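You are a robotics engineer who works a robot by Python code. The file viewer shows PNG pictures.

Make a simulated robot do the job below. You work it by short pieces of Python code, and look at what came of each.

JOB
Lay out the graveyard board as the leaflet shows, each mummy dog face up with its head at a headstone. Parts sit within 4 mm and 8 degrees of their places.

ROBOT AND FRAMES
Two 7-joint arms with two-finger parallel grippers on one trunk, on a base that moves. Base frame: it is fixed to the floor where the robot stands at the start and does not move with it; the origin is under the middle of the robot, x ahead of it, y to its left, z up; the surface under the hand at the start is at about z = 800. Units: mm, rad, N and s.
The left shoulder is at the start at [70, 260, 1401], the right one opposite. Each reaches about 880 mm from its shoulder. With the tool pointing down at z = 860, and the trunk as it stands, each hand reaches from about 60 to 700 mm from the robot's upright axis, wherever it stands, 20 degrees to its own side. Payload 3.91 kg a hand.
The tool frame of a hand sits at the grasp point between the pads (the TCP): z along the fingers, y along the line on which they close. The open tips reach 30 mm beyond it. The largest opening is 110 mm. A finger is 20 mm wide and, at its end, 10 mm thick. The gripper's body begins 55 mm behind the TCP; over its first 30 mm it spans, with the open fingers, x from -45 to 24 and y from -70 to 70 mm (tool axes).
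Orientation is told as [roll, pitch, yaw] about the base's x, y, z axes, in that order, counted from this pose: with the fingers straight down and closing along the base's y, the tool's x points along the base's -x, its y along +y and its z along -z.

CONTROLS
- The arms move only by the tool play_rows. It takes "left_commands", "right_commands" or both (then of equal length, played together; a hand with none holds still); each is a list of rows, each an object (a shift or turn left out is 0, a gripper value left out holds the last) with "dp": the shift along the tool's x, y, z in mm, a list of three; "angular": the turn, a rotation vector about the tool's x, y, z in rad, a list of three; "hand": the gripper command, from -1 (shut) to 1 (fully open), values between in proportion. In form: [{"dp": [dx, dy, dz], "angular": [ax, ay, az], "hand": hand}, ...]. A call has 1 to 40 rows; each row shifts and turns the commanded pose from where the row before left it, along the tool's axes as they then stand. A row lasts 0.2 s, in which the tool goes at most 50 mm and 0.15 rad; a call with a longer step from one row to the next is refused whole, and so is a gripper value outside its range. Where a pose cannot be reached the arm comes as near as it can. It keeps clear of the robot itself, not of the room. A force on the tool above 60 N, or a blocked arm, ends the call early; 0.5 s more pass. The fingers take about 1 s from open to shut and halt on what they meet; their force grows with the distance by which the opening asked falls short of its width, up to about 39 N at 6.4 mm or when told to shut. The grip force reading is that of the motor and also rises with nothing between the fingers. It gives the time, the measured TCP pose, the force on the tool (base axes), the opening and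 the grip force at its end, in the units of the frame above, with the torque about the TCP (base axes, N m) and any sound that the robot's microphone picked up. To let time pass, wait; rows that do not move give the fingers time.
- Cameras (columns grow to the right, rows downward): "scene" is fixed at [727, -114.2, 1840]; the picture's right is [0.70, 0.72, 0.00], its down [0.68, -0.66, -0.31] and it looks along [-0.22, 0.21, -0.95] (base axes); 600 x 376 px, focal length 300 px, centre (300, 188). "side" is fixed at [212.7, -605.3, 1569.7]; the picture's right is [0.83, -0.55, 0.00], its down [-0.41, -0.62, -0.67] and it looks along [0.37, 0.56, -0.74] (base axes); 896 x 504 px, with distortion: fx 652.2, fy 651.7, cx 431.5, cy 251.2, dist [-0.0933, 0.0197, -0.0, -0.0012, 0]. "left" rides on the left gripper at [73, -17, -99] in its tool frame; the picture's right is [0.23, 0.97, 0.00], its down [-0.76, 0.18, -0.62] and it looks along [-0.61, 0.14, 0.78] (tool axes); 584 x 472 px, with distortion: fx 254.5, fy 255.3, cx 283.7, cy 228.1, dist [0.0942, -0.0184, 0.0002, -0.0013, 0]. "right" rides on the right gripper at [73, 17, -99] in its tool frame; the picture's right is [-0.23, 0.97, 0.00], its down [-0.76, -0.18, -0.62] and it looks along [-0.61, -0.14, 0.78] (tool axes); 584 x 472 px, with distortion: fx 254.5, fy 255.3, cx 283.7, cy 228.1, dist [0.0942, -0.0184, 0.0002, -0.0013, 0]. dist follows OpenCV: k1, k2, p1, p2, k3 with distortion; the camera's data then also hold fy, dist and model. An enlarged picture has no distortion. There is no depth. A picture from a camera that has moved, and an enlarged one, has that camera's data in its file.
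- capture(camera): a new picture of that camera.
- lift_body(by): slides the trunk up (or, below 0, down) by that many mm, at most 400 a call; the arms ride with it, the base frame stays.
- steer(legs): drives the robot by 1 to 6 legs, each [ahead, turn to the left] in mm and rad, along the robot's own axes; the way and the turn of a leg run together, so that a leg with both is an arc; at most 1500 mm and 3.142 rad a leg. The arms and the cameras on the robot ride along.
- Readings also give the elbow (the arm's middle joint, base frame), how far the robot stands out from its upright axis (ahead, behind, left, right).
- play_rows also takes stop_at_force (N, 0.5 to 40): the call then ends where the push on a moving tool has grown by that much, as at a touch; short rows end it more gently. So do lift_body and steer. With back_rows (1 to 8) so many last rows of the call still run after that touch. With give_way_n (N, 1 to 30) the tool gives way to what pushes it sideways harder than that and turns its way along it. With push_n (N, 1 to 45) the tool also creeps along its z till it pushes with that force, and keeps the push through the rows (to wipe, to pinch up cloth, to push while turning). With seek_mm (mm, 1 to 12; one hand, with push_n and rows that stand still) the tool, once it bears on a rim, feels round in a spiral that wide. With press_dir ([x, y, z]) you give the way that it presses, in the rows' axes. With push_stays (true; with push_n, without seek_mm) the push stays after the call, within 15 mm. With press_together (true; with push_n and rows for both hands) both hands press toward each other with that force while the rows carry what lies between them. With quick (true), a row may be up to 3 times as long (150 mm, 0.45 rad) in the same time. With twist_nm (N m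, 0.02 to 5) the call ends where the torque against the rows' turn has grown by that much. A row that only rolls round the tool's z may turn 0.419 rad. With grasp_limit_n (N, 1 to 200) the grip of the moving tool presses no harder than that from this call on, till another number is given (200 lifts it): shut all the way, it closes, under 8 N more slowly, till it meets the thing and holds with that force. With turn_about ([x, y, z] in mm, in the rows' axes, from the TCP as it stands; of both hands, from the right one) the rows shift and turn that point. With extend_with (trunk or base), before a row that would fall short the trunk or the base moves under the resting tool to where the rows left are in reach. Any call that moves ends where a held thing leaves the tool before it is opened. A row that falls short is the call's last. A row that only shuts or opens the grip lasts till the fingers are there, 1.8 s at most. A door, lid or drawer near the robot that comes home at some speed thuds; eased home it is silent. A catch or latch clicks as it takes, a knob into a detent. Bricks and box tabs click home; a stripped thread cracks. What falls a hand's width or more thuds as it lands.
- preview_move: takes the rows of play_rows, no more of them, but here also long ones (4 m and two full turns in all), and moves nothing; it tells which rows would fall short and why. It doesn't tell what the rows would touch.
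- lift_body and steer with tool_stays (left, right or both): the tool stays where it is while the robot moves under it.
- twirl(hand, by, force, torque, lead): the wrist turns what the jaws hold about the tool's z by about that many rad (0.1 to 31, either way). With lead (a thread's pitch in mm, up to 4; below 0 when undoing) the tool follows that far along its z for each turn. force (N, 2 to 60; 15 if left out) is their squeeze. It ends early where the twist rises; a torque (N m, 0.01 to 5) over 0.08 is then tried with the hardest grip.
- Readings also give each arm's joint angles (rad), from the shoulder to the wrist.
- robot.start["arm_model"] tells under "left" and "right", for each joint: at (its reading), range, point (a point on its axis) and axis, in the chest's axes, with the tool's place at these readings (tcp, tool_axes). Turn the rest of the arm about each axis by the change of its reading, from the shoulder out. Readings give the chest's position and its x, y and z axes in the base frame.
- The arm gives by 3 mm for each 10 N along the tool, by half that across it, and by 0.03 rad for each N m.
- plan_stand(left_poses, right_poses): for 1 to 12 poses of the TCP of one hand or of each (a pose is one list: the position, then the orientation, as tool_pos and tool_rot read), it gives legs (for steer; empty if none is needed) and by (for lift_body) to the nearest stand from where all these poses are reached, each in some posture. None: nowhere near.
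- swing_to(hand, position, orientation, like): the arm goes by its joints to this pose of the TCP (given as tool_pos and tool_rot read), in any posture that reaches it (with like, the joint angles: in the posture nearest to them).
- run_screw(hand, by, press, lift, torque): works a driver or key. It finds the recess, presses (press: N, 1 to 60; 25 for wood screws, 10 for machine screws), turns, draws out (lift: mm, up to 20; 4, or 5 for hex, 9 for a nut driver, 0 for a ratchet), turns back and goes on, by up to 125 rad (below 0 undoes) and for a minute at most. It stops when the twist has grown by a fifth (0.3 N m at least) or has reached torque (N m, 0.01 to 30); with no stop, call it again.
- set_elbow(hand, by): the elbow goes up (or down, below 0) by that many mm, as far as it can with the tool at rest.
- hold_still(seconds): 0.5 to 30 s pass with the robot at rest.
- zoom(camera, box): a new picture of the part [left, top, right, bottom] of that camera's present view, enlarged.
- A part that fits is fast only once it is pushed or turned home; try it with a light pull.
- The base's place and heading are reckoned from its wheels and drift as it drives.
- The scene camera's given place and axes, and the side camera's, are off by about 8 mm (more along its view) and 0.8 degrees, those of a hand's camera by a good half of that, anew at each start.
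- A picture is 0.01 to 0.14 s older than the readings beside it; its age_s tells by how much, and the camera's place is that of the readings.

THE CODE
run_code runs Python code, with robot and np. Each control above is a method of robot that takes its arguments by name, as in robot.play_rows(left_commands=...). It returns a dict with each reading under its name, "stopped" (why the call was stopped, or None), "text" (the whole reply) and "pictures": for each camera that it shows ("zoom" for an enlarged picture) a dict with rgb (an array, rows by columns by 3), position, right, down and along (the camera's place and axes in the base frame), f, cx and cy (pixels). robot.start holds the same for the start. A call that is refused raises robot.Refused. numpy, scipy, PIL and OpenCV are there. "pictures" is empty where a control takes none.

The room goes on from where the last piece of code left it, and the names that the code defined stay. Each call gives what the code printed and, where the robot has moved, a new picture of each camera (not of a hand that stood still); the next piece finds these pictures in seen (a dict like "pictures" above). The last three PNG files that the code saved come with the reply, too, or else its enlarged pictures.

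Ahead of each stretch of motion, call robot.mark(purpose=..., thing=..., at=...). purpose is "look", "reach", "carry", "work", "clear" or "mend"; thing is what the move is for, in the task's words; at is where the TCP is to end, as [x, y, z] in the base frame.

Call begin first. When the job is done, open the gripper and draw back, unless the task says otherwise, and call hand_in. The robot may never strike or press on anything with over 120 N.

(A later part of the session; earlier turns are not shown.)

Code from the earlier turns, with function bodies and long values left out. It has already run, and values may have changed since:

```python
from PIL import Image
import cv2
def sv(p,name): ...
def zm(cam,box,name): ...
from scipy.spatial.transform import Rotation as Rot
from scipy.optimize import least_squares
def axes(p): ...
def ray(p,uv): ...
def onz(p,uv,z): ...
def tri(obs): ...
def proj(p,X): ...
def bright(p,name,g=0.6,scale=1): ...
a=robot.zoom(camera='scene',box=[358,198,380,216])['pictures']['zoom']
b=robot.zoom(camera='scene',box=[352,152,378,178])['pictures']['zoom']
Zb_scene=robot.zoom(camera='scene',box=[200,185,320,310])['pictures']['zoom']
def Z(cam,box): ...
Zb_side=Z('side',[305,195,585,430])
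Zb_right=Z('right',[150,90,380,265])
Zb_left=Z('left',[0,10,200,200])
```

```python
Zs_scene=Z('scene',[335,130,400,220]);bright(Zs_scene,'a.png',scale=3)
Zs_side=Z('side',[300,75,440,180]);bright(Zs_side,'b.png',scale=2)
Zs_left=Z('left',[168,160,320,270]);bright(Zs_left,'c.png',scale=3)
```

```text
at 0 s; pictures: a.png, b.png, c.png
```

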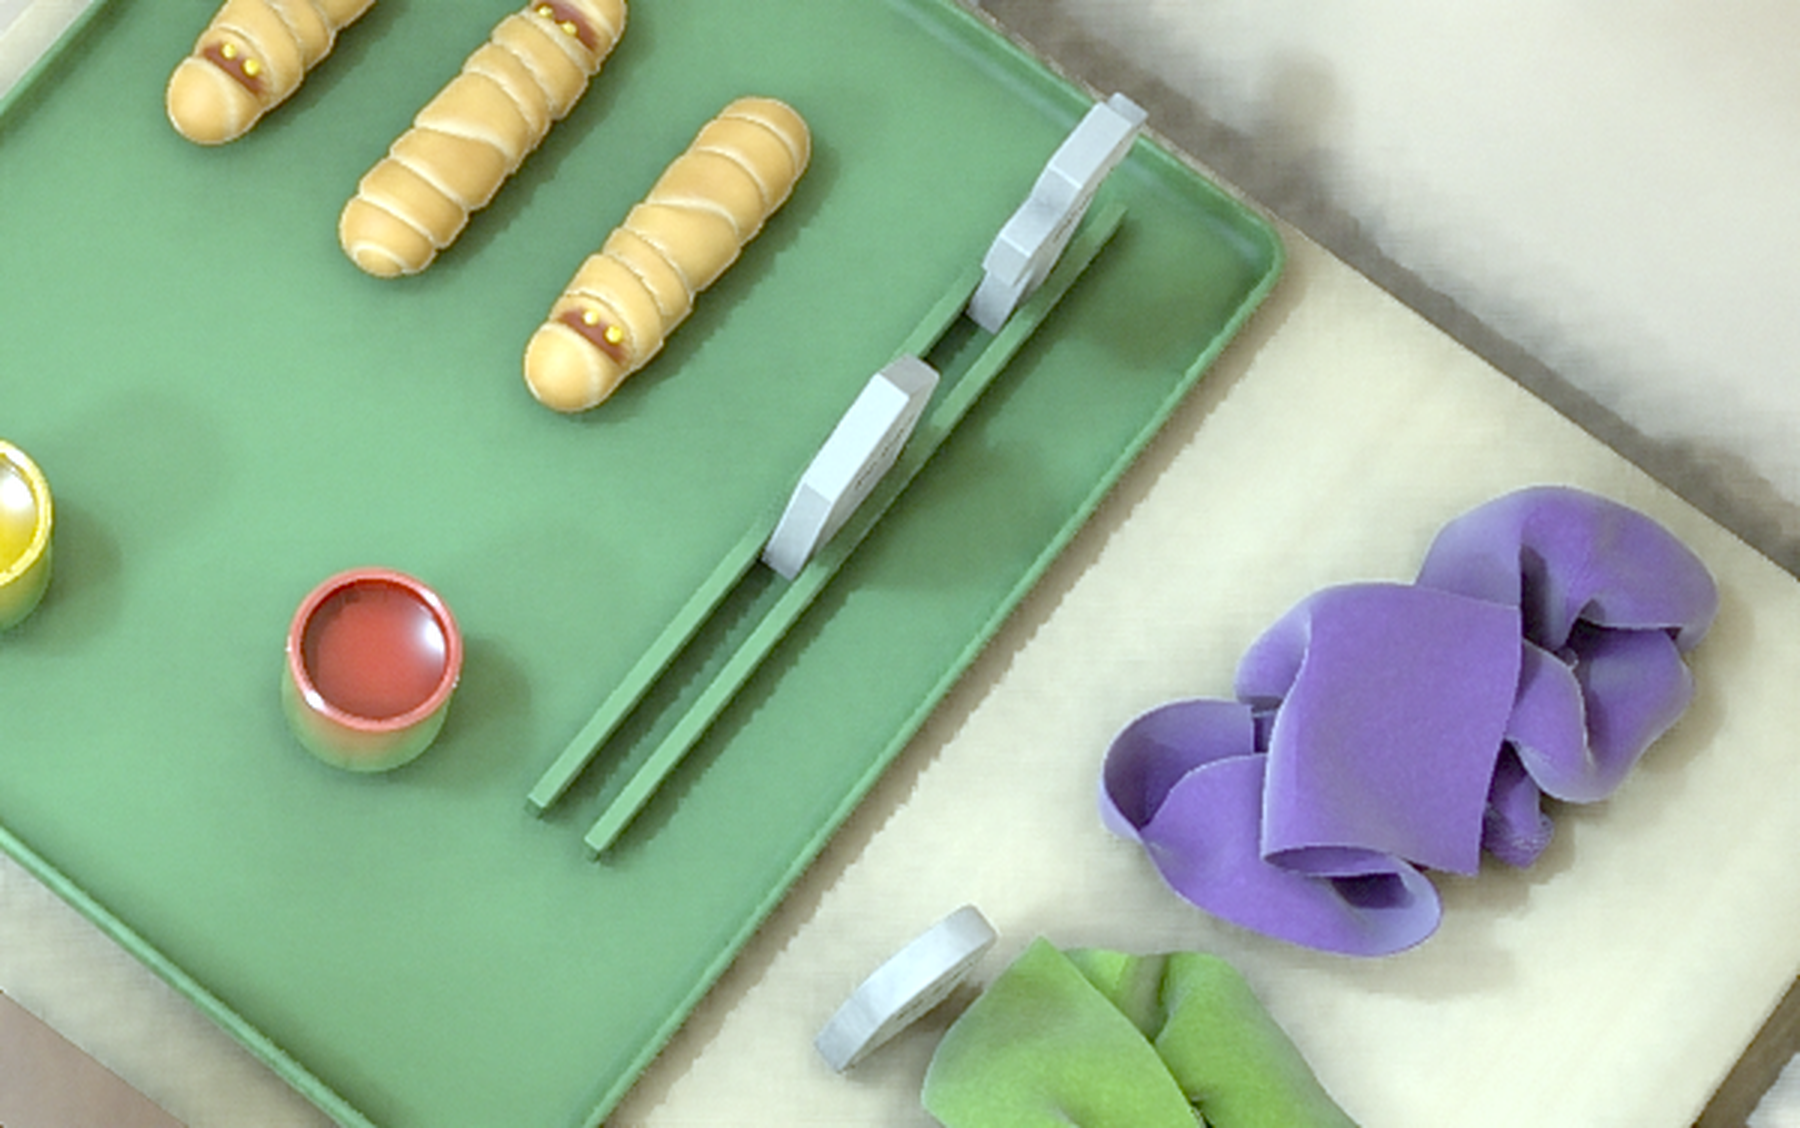

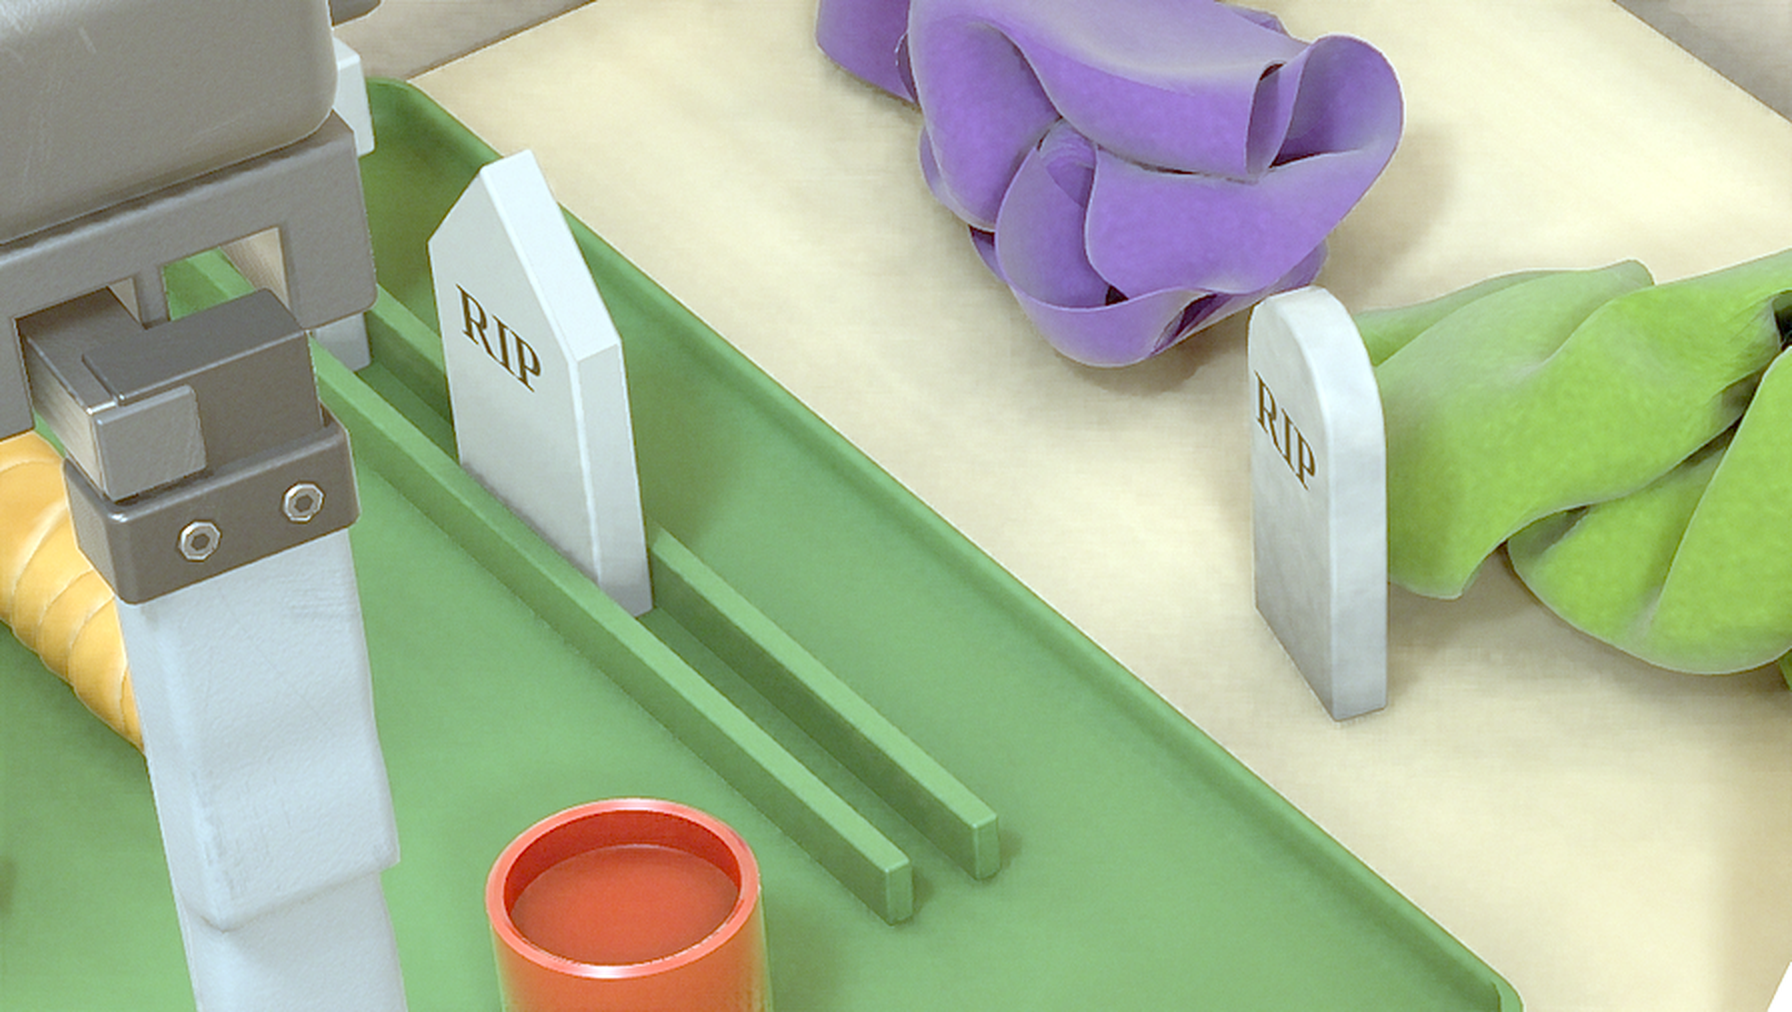

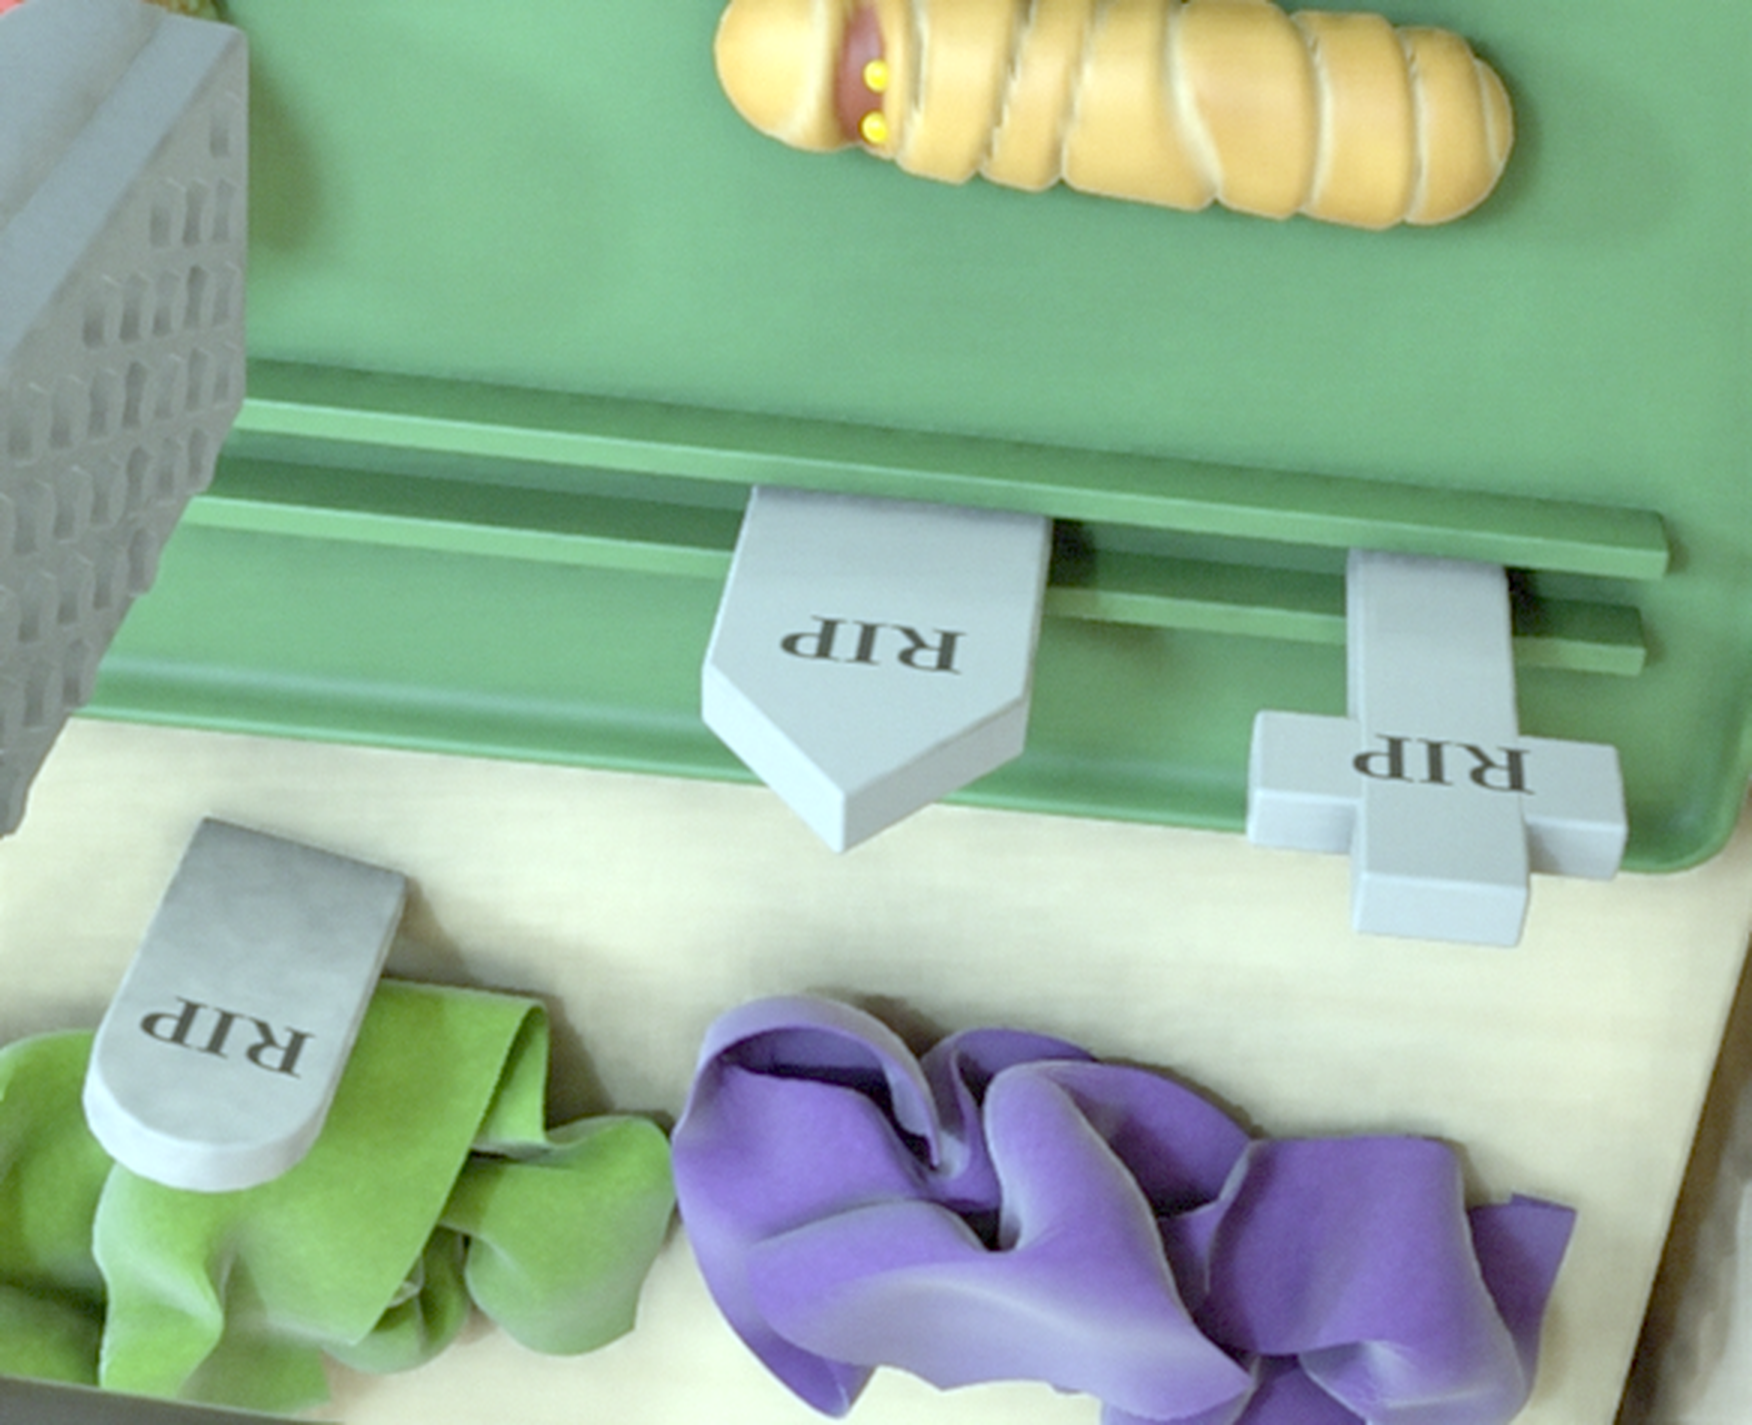

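```python
Zd_scene=Z('scene',[280,112,370,195]);bright(Zd_scene,'a.png',scale=3)
Zd_side=Z('side',[190,110,365,245]);bright(Zd_side,'b.png',scale=2)
Zd_left=Z('left',[200,40,340,185]);bright(Zd_left,'c.png',scale=2)
```

```text
at 0 s; pictures: a.png, b.png, c.png
```

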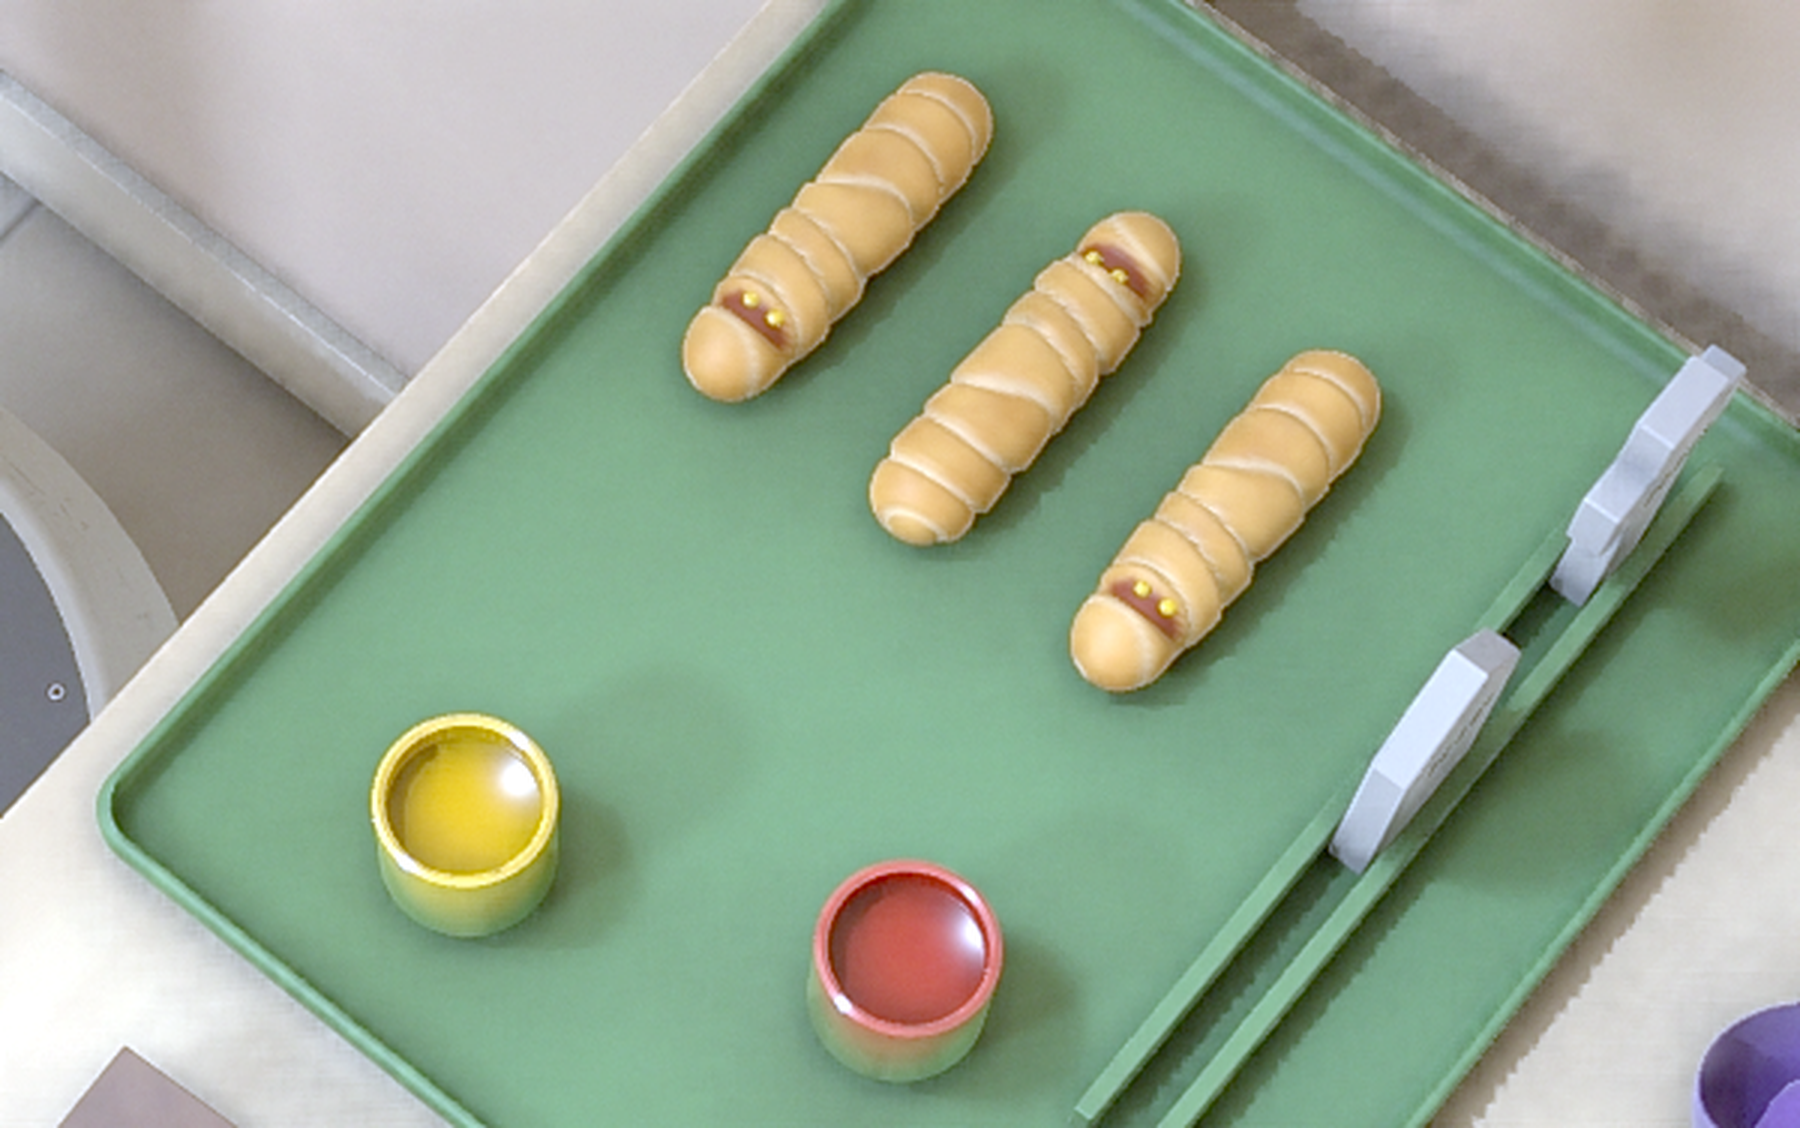

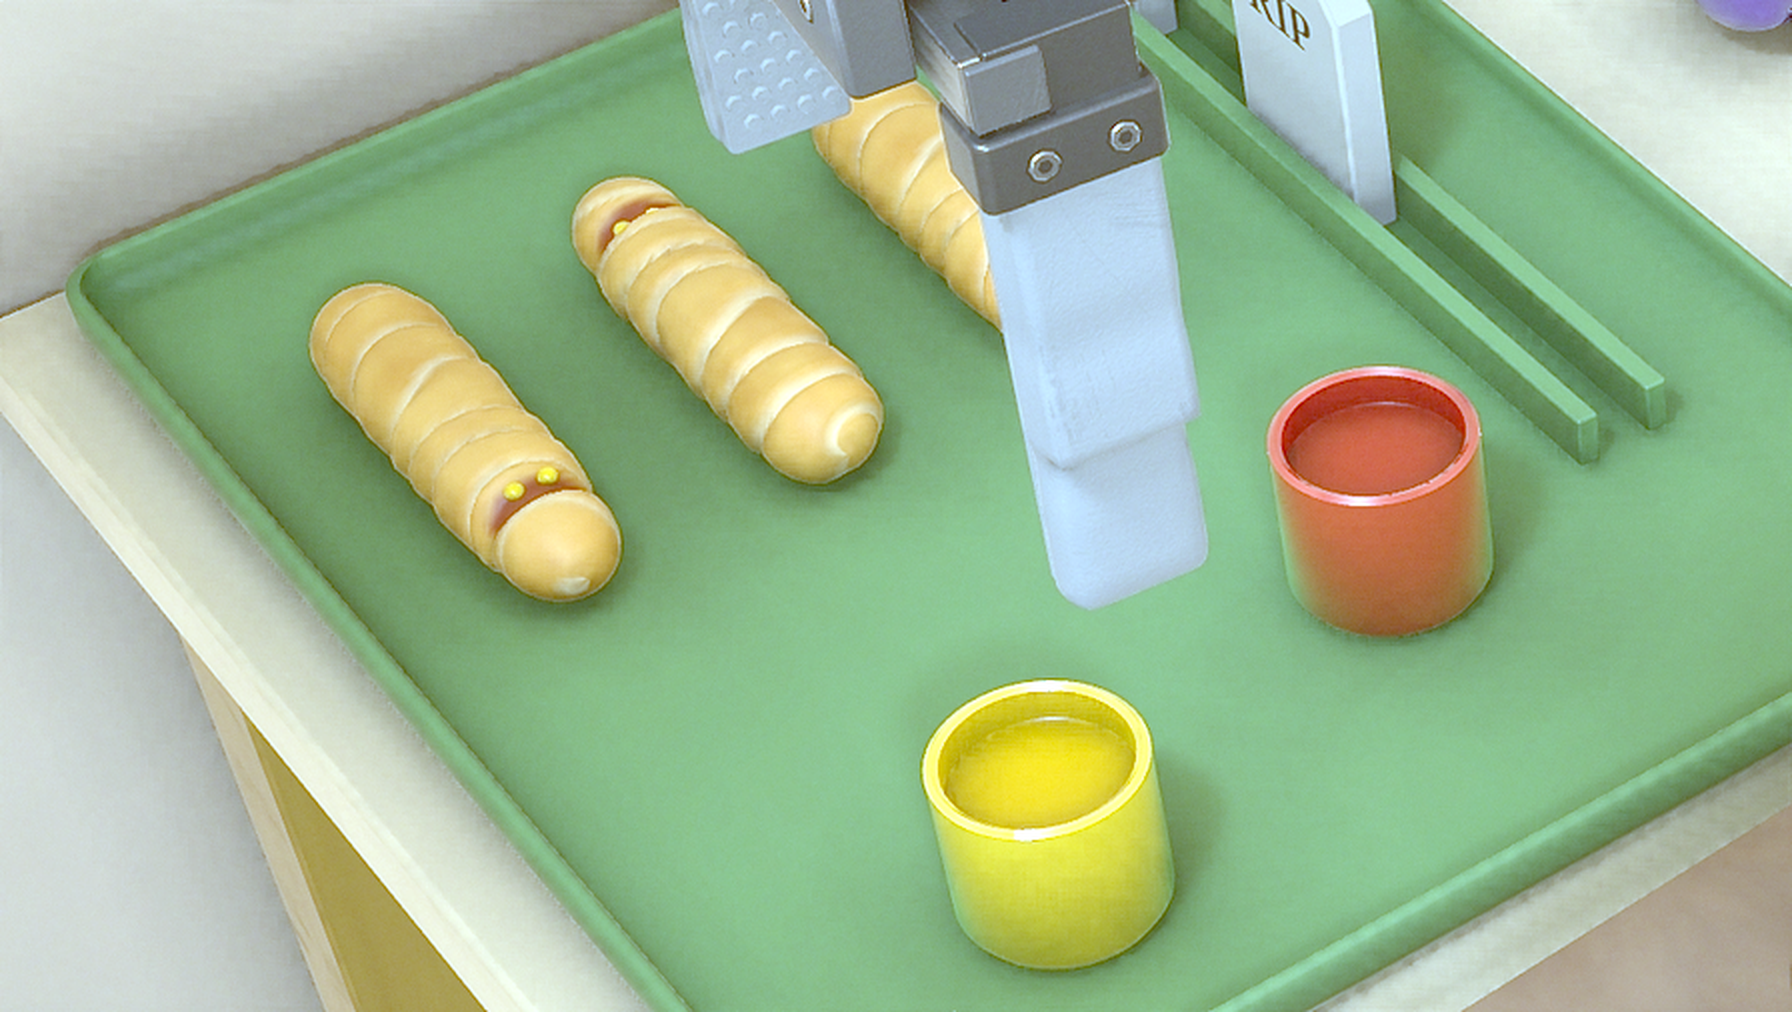

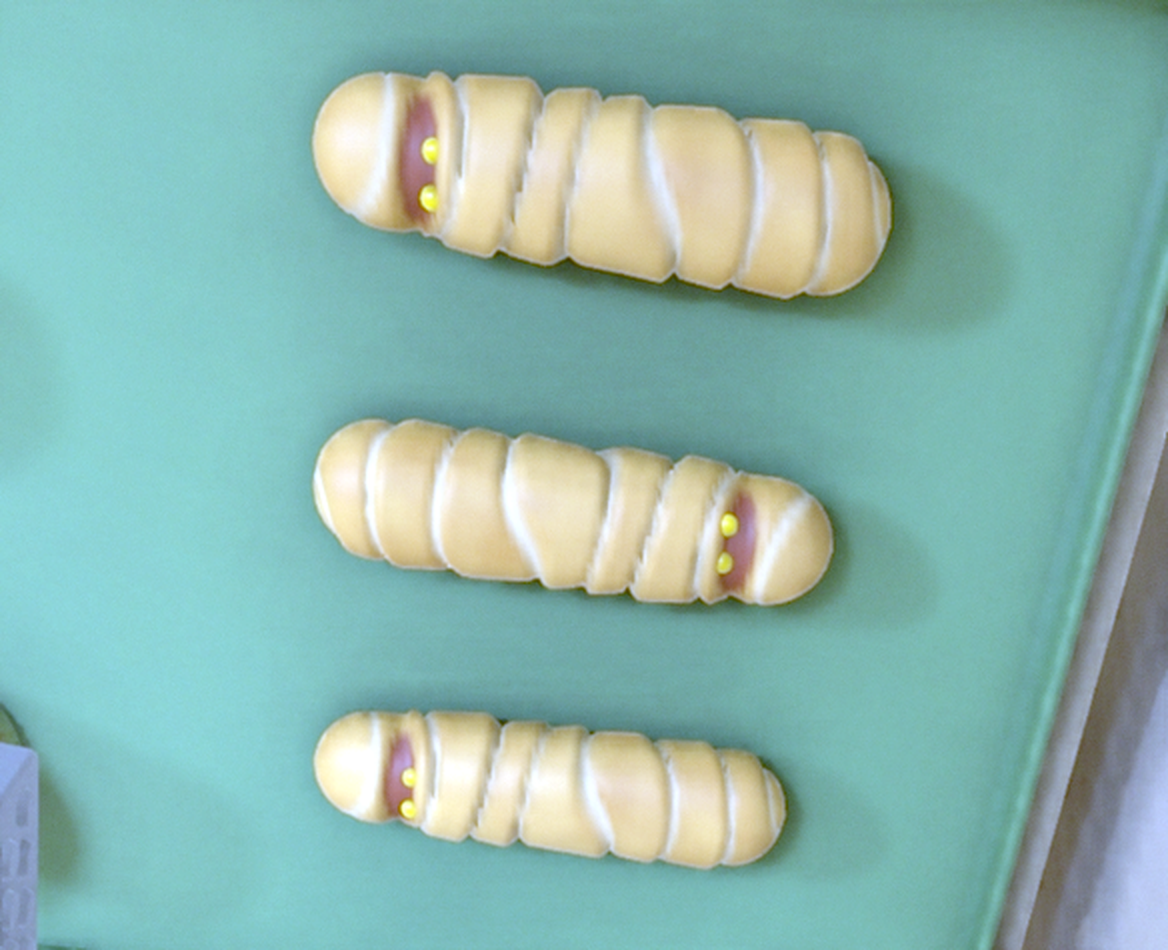

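```python
Zd_right=Z('right',[384,0,584,205]);bright(Zd_right,'a.png',scale=3)
```

```text
at 0 s; pictures: a.png
```

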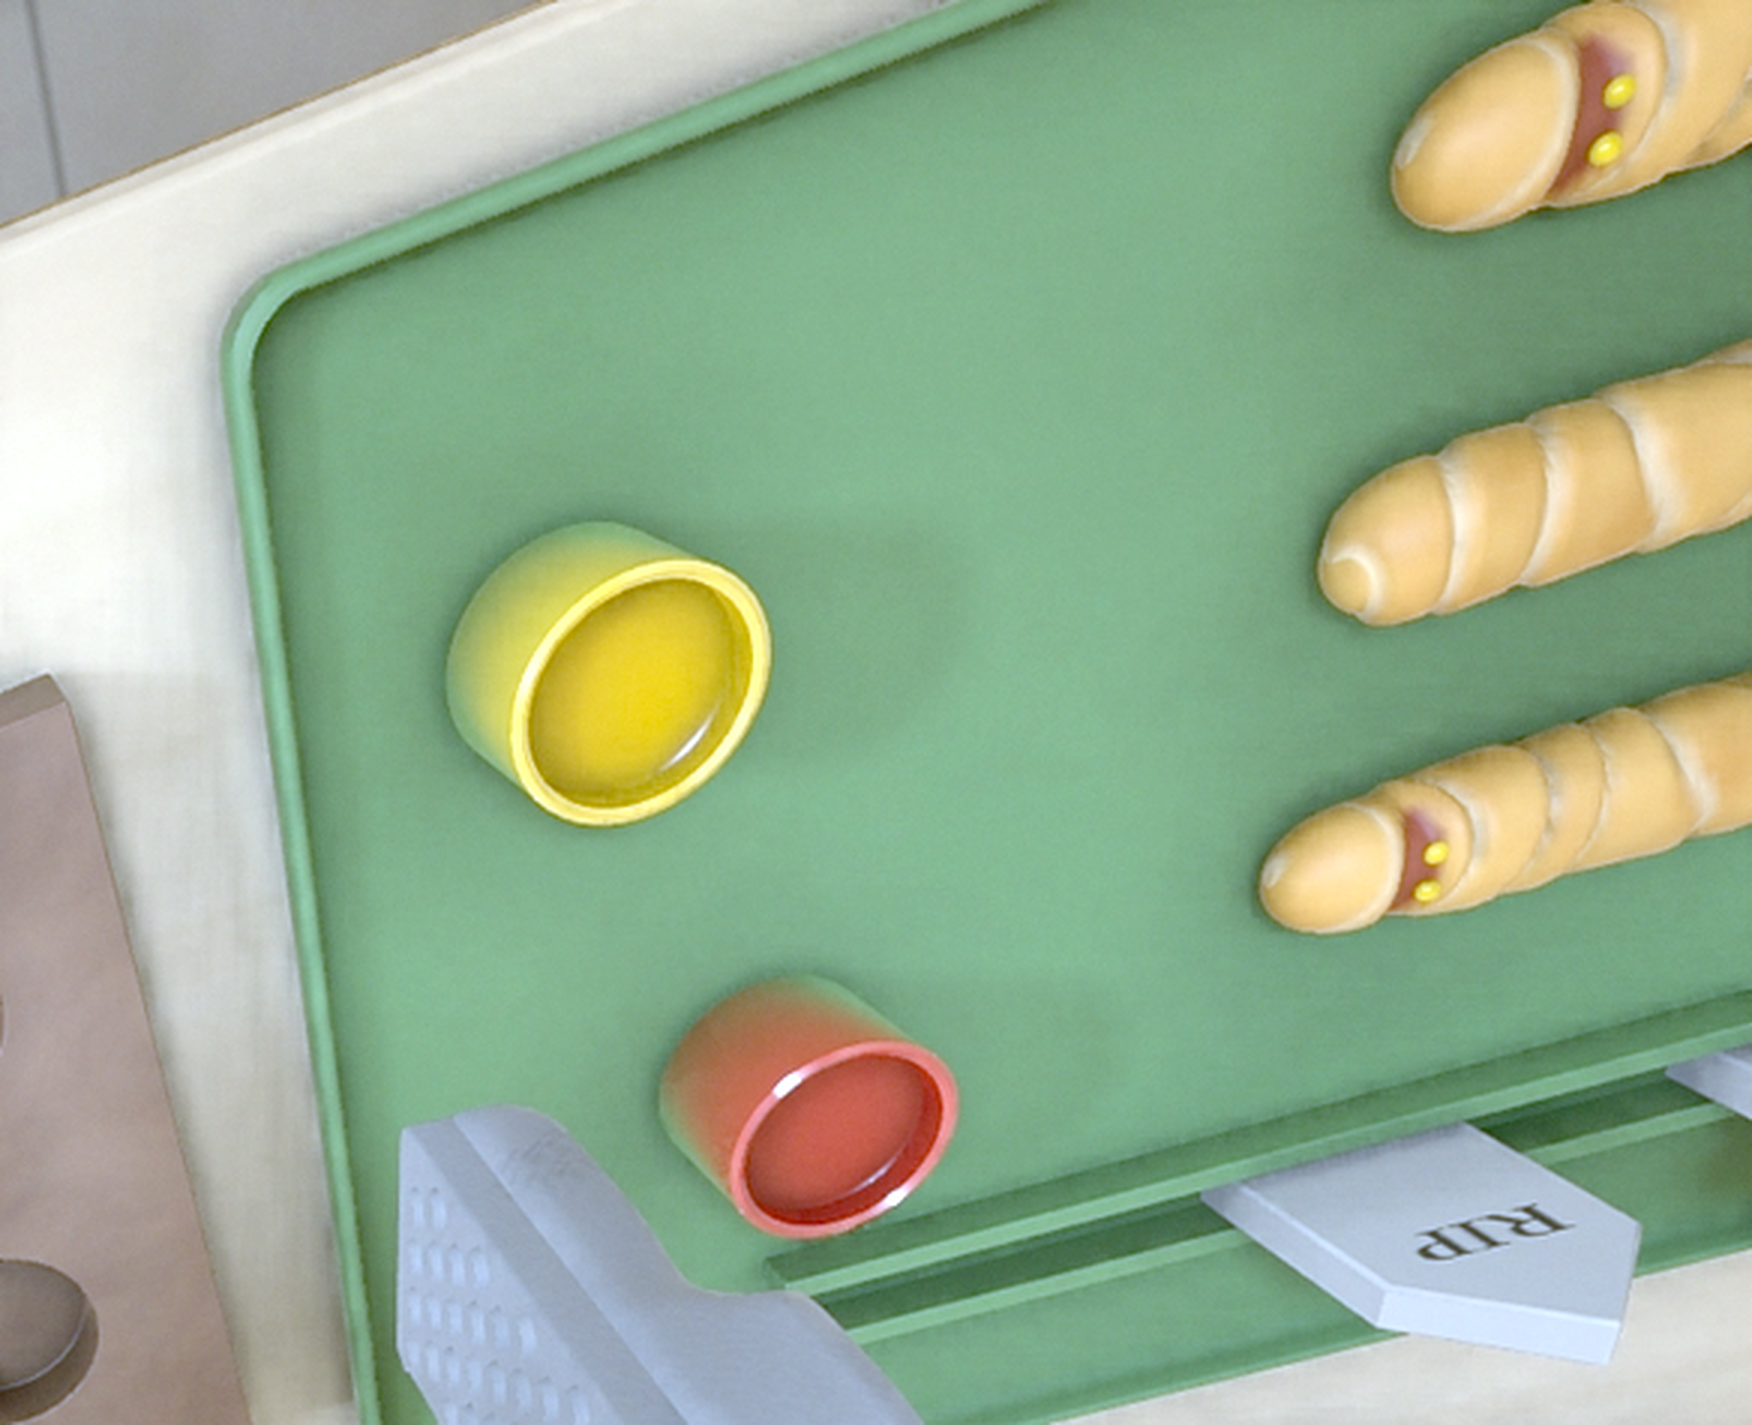

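```python
OBS=[]  # (name, pic, uv, sigma_px)
def add(p,scale,d,s=0.7):
    for n,uv in d.items(): OBS.append((n,p,np.array(uv,float)/scale,s))
def quad(pre,l): return {pre+k:v for k,v in zip(['NL','FL','FR','NR'],l) if v is not None}
add(Zb_scene,2,{**quad('B_',[(648,25),(920,220),(551,717),(272,486)]),
 **quad('B_s1',[(382,415),(399,428),(349,490),(332,476)]),**quad('B_s2',[(456,323),(472,336),(442,375),(425,361)]),**quad('B_s3',[(549,207),(565,219),(509,291),(492,278)]),
 **quad('B_g1',[(420,451),(609,603),(566,661),(376,505)]),**quad('B_g2',[(502,347),(690,494),(649,550),(460,400)]),**quad('B_g3',[(582,247),(769,389),(730,443),(541,298)])})
add(Zb_side,2,{**quad('B_',[(348,311),(772,44),(1446,570),(1011,948)]),**quad('T_b',[(355,352),None,None,(1008,985)]),
 **quad('B_s1',[(916,760),(945,735),(1039,821),(1009,847)]),**quad('B_s2',[(779,632),(807,609),(864,660),(835,685)]),**quad('B_s3',[(615,479),(644,457),(744,548),(715,571)]),
 **quad('B_g1',[(989,707),(1275,476),(1358,543),(1073,784)]),**quad('B_g2',[(836,571),(1122,356),(1200,418),(915,641)]),**quad('B_g3',[(695,443),(978,244),(1053,301),(768,509)])})
add(Zb_right,2,{**quad('B_',[(968,112),(1098,628),(353,863),(59,489)]),**quad('T_b',[(956,92),None,None,(80,459)]),
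 **quad('B_s1',[(251,483),(271,512),(175,549),(154,520)]),**quad('B_s2',[(409,420),(426,450),(358,476),(339,447)]),**quad('B_s3',[(629,330),(643,365),(506,419),(489,386)]),
 **quad('B_g1',[(292,550),(463,803),(388,827),(206,583)]),**quad('B_g2',[(463,486),(613,754),(535,780),(372,520)]),**quad('B_g3',[(645,416),(775,703),(692,730),(547,453)])})
add(Zb_left,2,{'B_NL':(231,138),'B_FL':(524,833),'T_bNL':(293,130),'B_g3FL':(125,777),'B_g3FR':(10,770)})
# eyes
add(Zd_scene,3,{'e1a':(751,299),'e1b':(775,317),'e2a':(1094,258),'e2b':(1119,276),'e3a':(1142,589),'e3b':(1168,607)},0.5)
add(Zd_side,2,{'e1a':(514,490),'e1b':(547,475),'e2a':(621,228)},0.7)
add(Zd_left,2,{'e1a':(431,150),'e1b':(429,198),'e2a':(729,524),'e2b':(725,563),'e3a':(409,777),'e3b':(408,809)},0.5)
add(Zd_right,3,{'e1a':(1619,90),'e1b':(1605,149),'e3a':(1436,853),'e3b':(1427,890),'P_tipN':(1621,1323),'P_tipF':(1609,1364),'P_shRN':(1386,1291),'P_shRF':(1377,1329),'P_shLN':(1641,1226)},0.6)
# stones
add(Zs_scene,3,{'P_tipN':(877,374),'P_tipF':(909,396),'P_shRN':(802,486),'P_shRF':(833,506),'P_shLN':(908,352),'P_shLF':(940,375),
  'C_topRN':(1050,165),'C_topRF':(1081,188),'C_topLN':(1101,102),'C_topLF':(1132,123),'C_armRN':(1001,236),'C_armRF':(1030,258),'C_armLN':(1119,91),'C_armLF':(1149,115),
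  'T_rRN':(814,1044),'T_rRF':(840,1074),'railN_topN':(527,797),'railF_topN':(584,840),'P_botRF':(791,581),'C_botRF':(995,334)},0.7)
add(Zs_side,2,{'P_tipN':(481,169),'P_tipF':(528,150),'P_shRN':(577,362),'P_shRF':(621,342),'P_shLN':(428,244),'T_rRN':(1337,722),'T_rRF':(1387,708),'T_rLN':(1256,604),
  'railN_topN':(886,871),'railF_topN':(974,827),'P_botRF':(652,609),'C_botRF':(369,364)},1.2)
add(Zs_left,3,{'P_tipN':(844,793),'P_tipF':(842,854),'P_shRN':(704,659),'P_shRF':(703,721),'P_shLN':(1029,692),'P_shLF':(1022,752),
  'C_topRN':(1359,872),'C_topRF':(1353,932),'C_topLN':(1529,885),'C_topLF':(1519,947),'C_armRN':(1253,789),'C_armRF':(1249,844),'C_armLN':(1627,824),'C_armLF':(1617,879),
  'T_rRN':(205,817),'T_rLN':(407,876)},0.7)
CAMS=['scene','side','left','right']
CAL={c:np.zeros(6) for c in CAMS}
def cor(p,cal=None):
    cal=(cal or CAL)[p['cam']]; A=axes(p); q=dict(p)
    U,_,Vt=np.linalg.svd(A);A=U@Vt
    A2=Rot.from_rotvec(cal[3:]).as_matrix()@A
    q['position']=np.array(p['position'],float)+A.T@cal[:3];q['right'],q['down'],q['along']=A2;return q
KNOWN=[]  # (name, xyz, sigma3)
def BA(verbose=True):
    global CAL,PT,ZB,ZT
    names=sorted({o[0] for o in OBS}); names=[n for n in names if sum(o[0]==n for o in OBS)>=2 or n in [k[0] for k in KNOWN]]
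    kn={k[0]:k[1] for k in KNOWN}
    X0=np.array([kn[n] if n in kn else tri([(cor(o[1]),o[2]) for o in OBS if o[0]==n])[0] for n in names]); ix={n:i for i,n in enumerate(names)}
    groups={}
    for o in OBS:
        if o[0] in ix: groups.setdefault(id(o[1]),[]).append(o)
    G=[(g[0][1],np.array([ix[o[0]] for o in g]),np.array([o[2] for o in g]),np.array([o[3] for o in g])) for g in groups.values()]
    iB=[ix[n] for n in names if n.startswith('B_')];iT=[ix[n] for n in names if n.startswith('T_')]
    def f(x):
        cal={c:x[6*i:6*i+6]*[1,1,1,.001,.001,.001] for i,c in enumerate(CAMS)};X=x[26:].reshape(-1,3);r=[]
        for p,ii,uv,s in G: r.append(((proj(cor(p,cal),X[ii])-uv)/s[:,None]).ravel())
        for c in CAMS:
            k=1 if c in('scene','side') else .55
            r.append(cal[c]/(k*np.array([4.6,4.6,8,.008,.008,.008])))
        r.append((X[iB,2]-x[24])/.15);r.append((X[iT,2]-x[25])/.4)
        for n,v,s in KNOWN: r.append((X[ix[n]]-v)/np.array(s))
        return np.concatenate(r)
    x0=np.concatenate([np.concatenate([CAL[c]*[1,1,1,1e3,1e3,1e3] for c in CAMS]),[820,800],X0.ravel()])
    s=least_squares(f,x0,loss='soft_l1',f_scale=2)
    x=s.x;CAL={c:x[6*i:6*i+6]*[1,1,1,.001,.001,.001] for i,c in enumerate(CAMS)};PT=dict(zip(names,x[26:].reshape(-1,3)));ZB,ZT=x[24:26]
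    cov=np.linalg.inv(s.jac.T@s.jac);sd=np.sqrt(np.diag(cov))
    print('rms',np.sqrt(np.mean(s.fun**2)),'ZB,ZT',ZB,ZT,'sd pt',sd[26:29])
    for i,c in enumerate(CAMS): print(c,x[6*i:6*i+6],'+-',sd[6*i:6*i+6])
    for o in OBS:
        if o[0] in PT:
            e=proj(cor(o[1]),PT[o[0]])[0]-o[2]
            if np.linalg.norm(e)>2.5*o[3]: print('outl',o[0],o[1]['cam'],e)
    if verbose:
        for n in names: print(n,PT[n])
BA()
```

```text
rms 0.48626693756464034 ZB,ZT 822.4863066760639 798.6546549909787 sd pt [2.93 2.03 3.8 ]
scene [ 3.76  6.43 -8.39  1.93  0.95  0.3 ] +- [3.4  3.36 4.61 2.6  2.92 2.61]
side [-1.77 -2.85  5.95 -0.7  -2.09  4.56] +- [3.02 2.83 4.71 1.6  2.33 2.25]
left [-1.52  0.87 -0.02  9.64 -5.42 -2.3 ] +- [2.35 2.02 2.86 2.25 2.39 2.26]
right [-0.1  -3.73 -4.19 -0.97 -1.29 -1.67] +- [1.9  2.04 2.76 1.95 2.14 2.15]
B_FL [620.33  57.98 822.53]
B_FR [ 672.94 -270.08  822.49]
B_NL [422.51  25.95 822.46]
B_NR [ 475.02 -302.25  822.46]
B_g1FL [ 650.56 -210.01  822.5 ]
B_g1FR [ 656.19 -246.29  822.49]
B_g1NL [ 517.53 -231.31  822.47]
B_g1NR [ 523.15 -268.01  822.49]
B_g2FL [ 639.06 -140.27  822.5 ]
B_g2FR [ 645.09 -176.35  822.48]
B_g2NL [ 506.2  -161.35  822.47]
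B_g2NR [ 512.12 -197.91  822.47]
B_g3FL [627.95 -69.74 822.48]
B_g3FR [ 634.06 -106.23  822.5 ]
B_g3NL [495.   -91.36 822.48]
B_g3NR [ 500.8  -128.12  822.48]
B_s1FL [ 500.36 -232.03  822.49]
B_s1FR [ 506.83 -272.83  822.5 ]
B_s1NL [ 487.91 -234.31  822.47]
B_s1NR [ 494.08 -274.91  822.48]
B_s2FL [ 489.94 -169.14  822.5 ]
B_s2FR [ 494.31 -195.72  822.51]
B_s2NL [ 477.84 -171.23  822.47]
B_s2NR [ 481.83 -198.07  822.49]
B_s3FL [477.02 -87.44 822.51]
B_s3FR [ 485.35 -137.93  822.52]
B_s3NL [464.41 -89.43 822.46]
B_s3NR [ 472.65 -140.15  822.49]
C_armLF [599.67 446.85 885.15]
C_armLN [588.66 445.36 885.45]
C_armRF [605.56 388.78 885.54]
C_armRN [595.16 387.34 885.32]
C_botRF [603.63 405.04 804.07]
C_topLF [600.77 430.02 904.78]
C_topLN [590.11 428.9  903.11]
C_topRF [603.91 404.87 904.37]
C_topRN [592.97 403.38 903.74]
P_botRF [614.37 302.32 803.94]
P_shLF [609.27 352.32 867.9 ]
P_shLN [598.65 351.38 866.63]
P_shRF [614.75 302.04 867.47]
P_shRN [604.24 301.   866.85]
P_tipF [611.69 327.4  897.18]
P_tipN [600.99 326.22 896.74]
T_bNL [422.3   26.24 798.96]
T_bNR [ 475.12 -302.61  798.81]
T_rLN [718.52 244.3  798.75]
T_rRF [723.69 203.96 798.42]
T_rRN [712.91 205.65 798.31]
e1a [383.18 297.91 826.69]
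e1b [391.74 298.75 826.72]
e2a [441.2  375.78 826.78]
e2b [450.03 377.01 826.57]
e3a [519.83 311.99 826.73]
e3b [528.44 312.96 826.8 ]
railF_topN [627.58 197.05 816.46]
railN_topN [607.39 194.62 816.83]
at 0 s; pictures: none, as the robot has not moved
```

```python
S0={c:dict(robot.start['pictures'][c],cam=c) for c in CAMS}
print('skirt bottom',onz(cor(Zd_scene),np.array([35,200])/3,0),onz(cor(Zd_scene),np.array([350,440])/3,0))
print('table left edge',onz(cor(Zs_scene),np.array([1290,225])/3,799),onz(cor(Zs_scene),np.array([1795,575])/3,799))
print('table near edge',onz(cor(Zb_scene),np.array([50,503])/2,799),onz(cor(Zd_scene),np.array([770,0])/3,799))
a=Z('scene',[0,0,300,200]);bright(a,'a.png',scale=2)
b=Z('scene',[200,0,600,376]);bright(b,'b.png',scale=2);Zw=b
bright(S0['side'],'c.png',scale=2)
```

```text
skirt bottom [-196.68  412.99    0.  ] [ 13.34 435.75   0.  ]
table left edge [641.83 499.45 799.  ] [819.88 519.24 799.  ]
table near edge [ 389.89 -401.69  799.  ] [308.32 382.44 799.  ]
at 0 s; pictures: a.png, b.png, c.png
```

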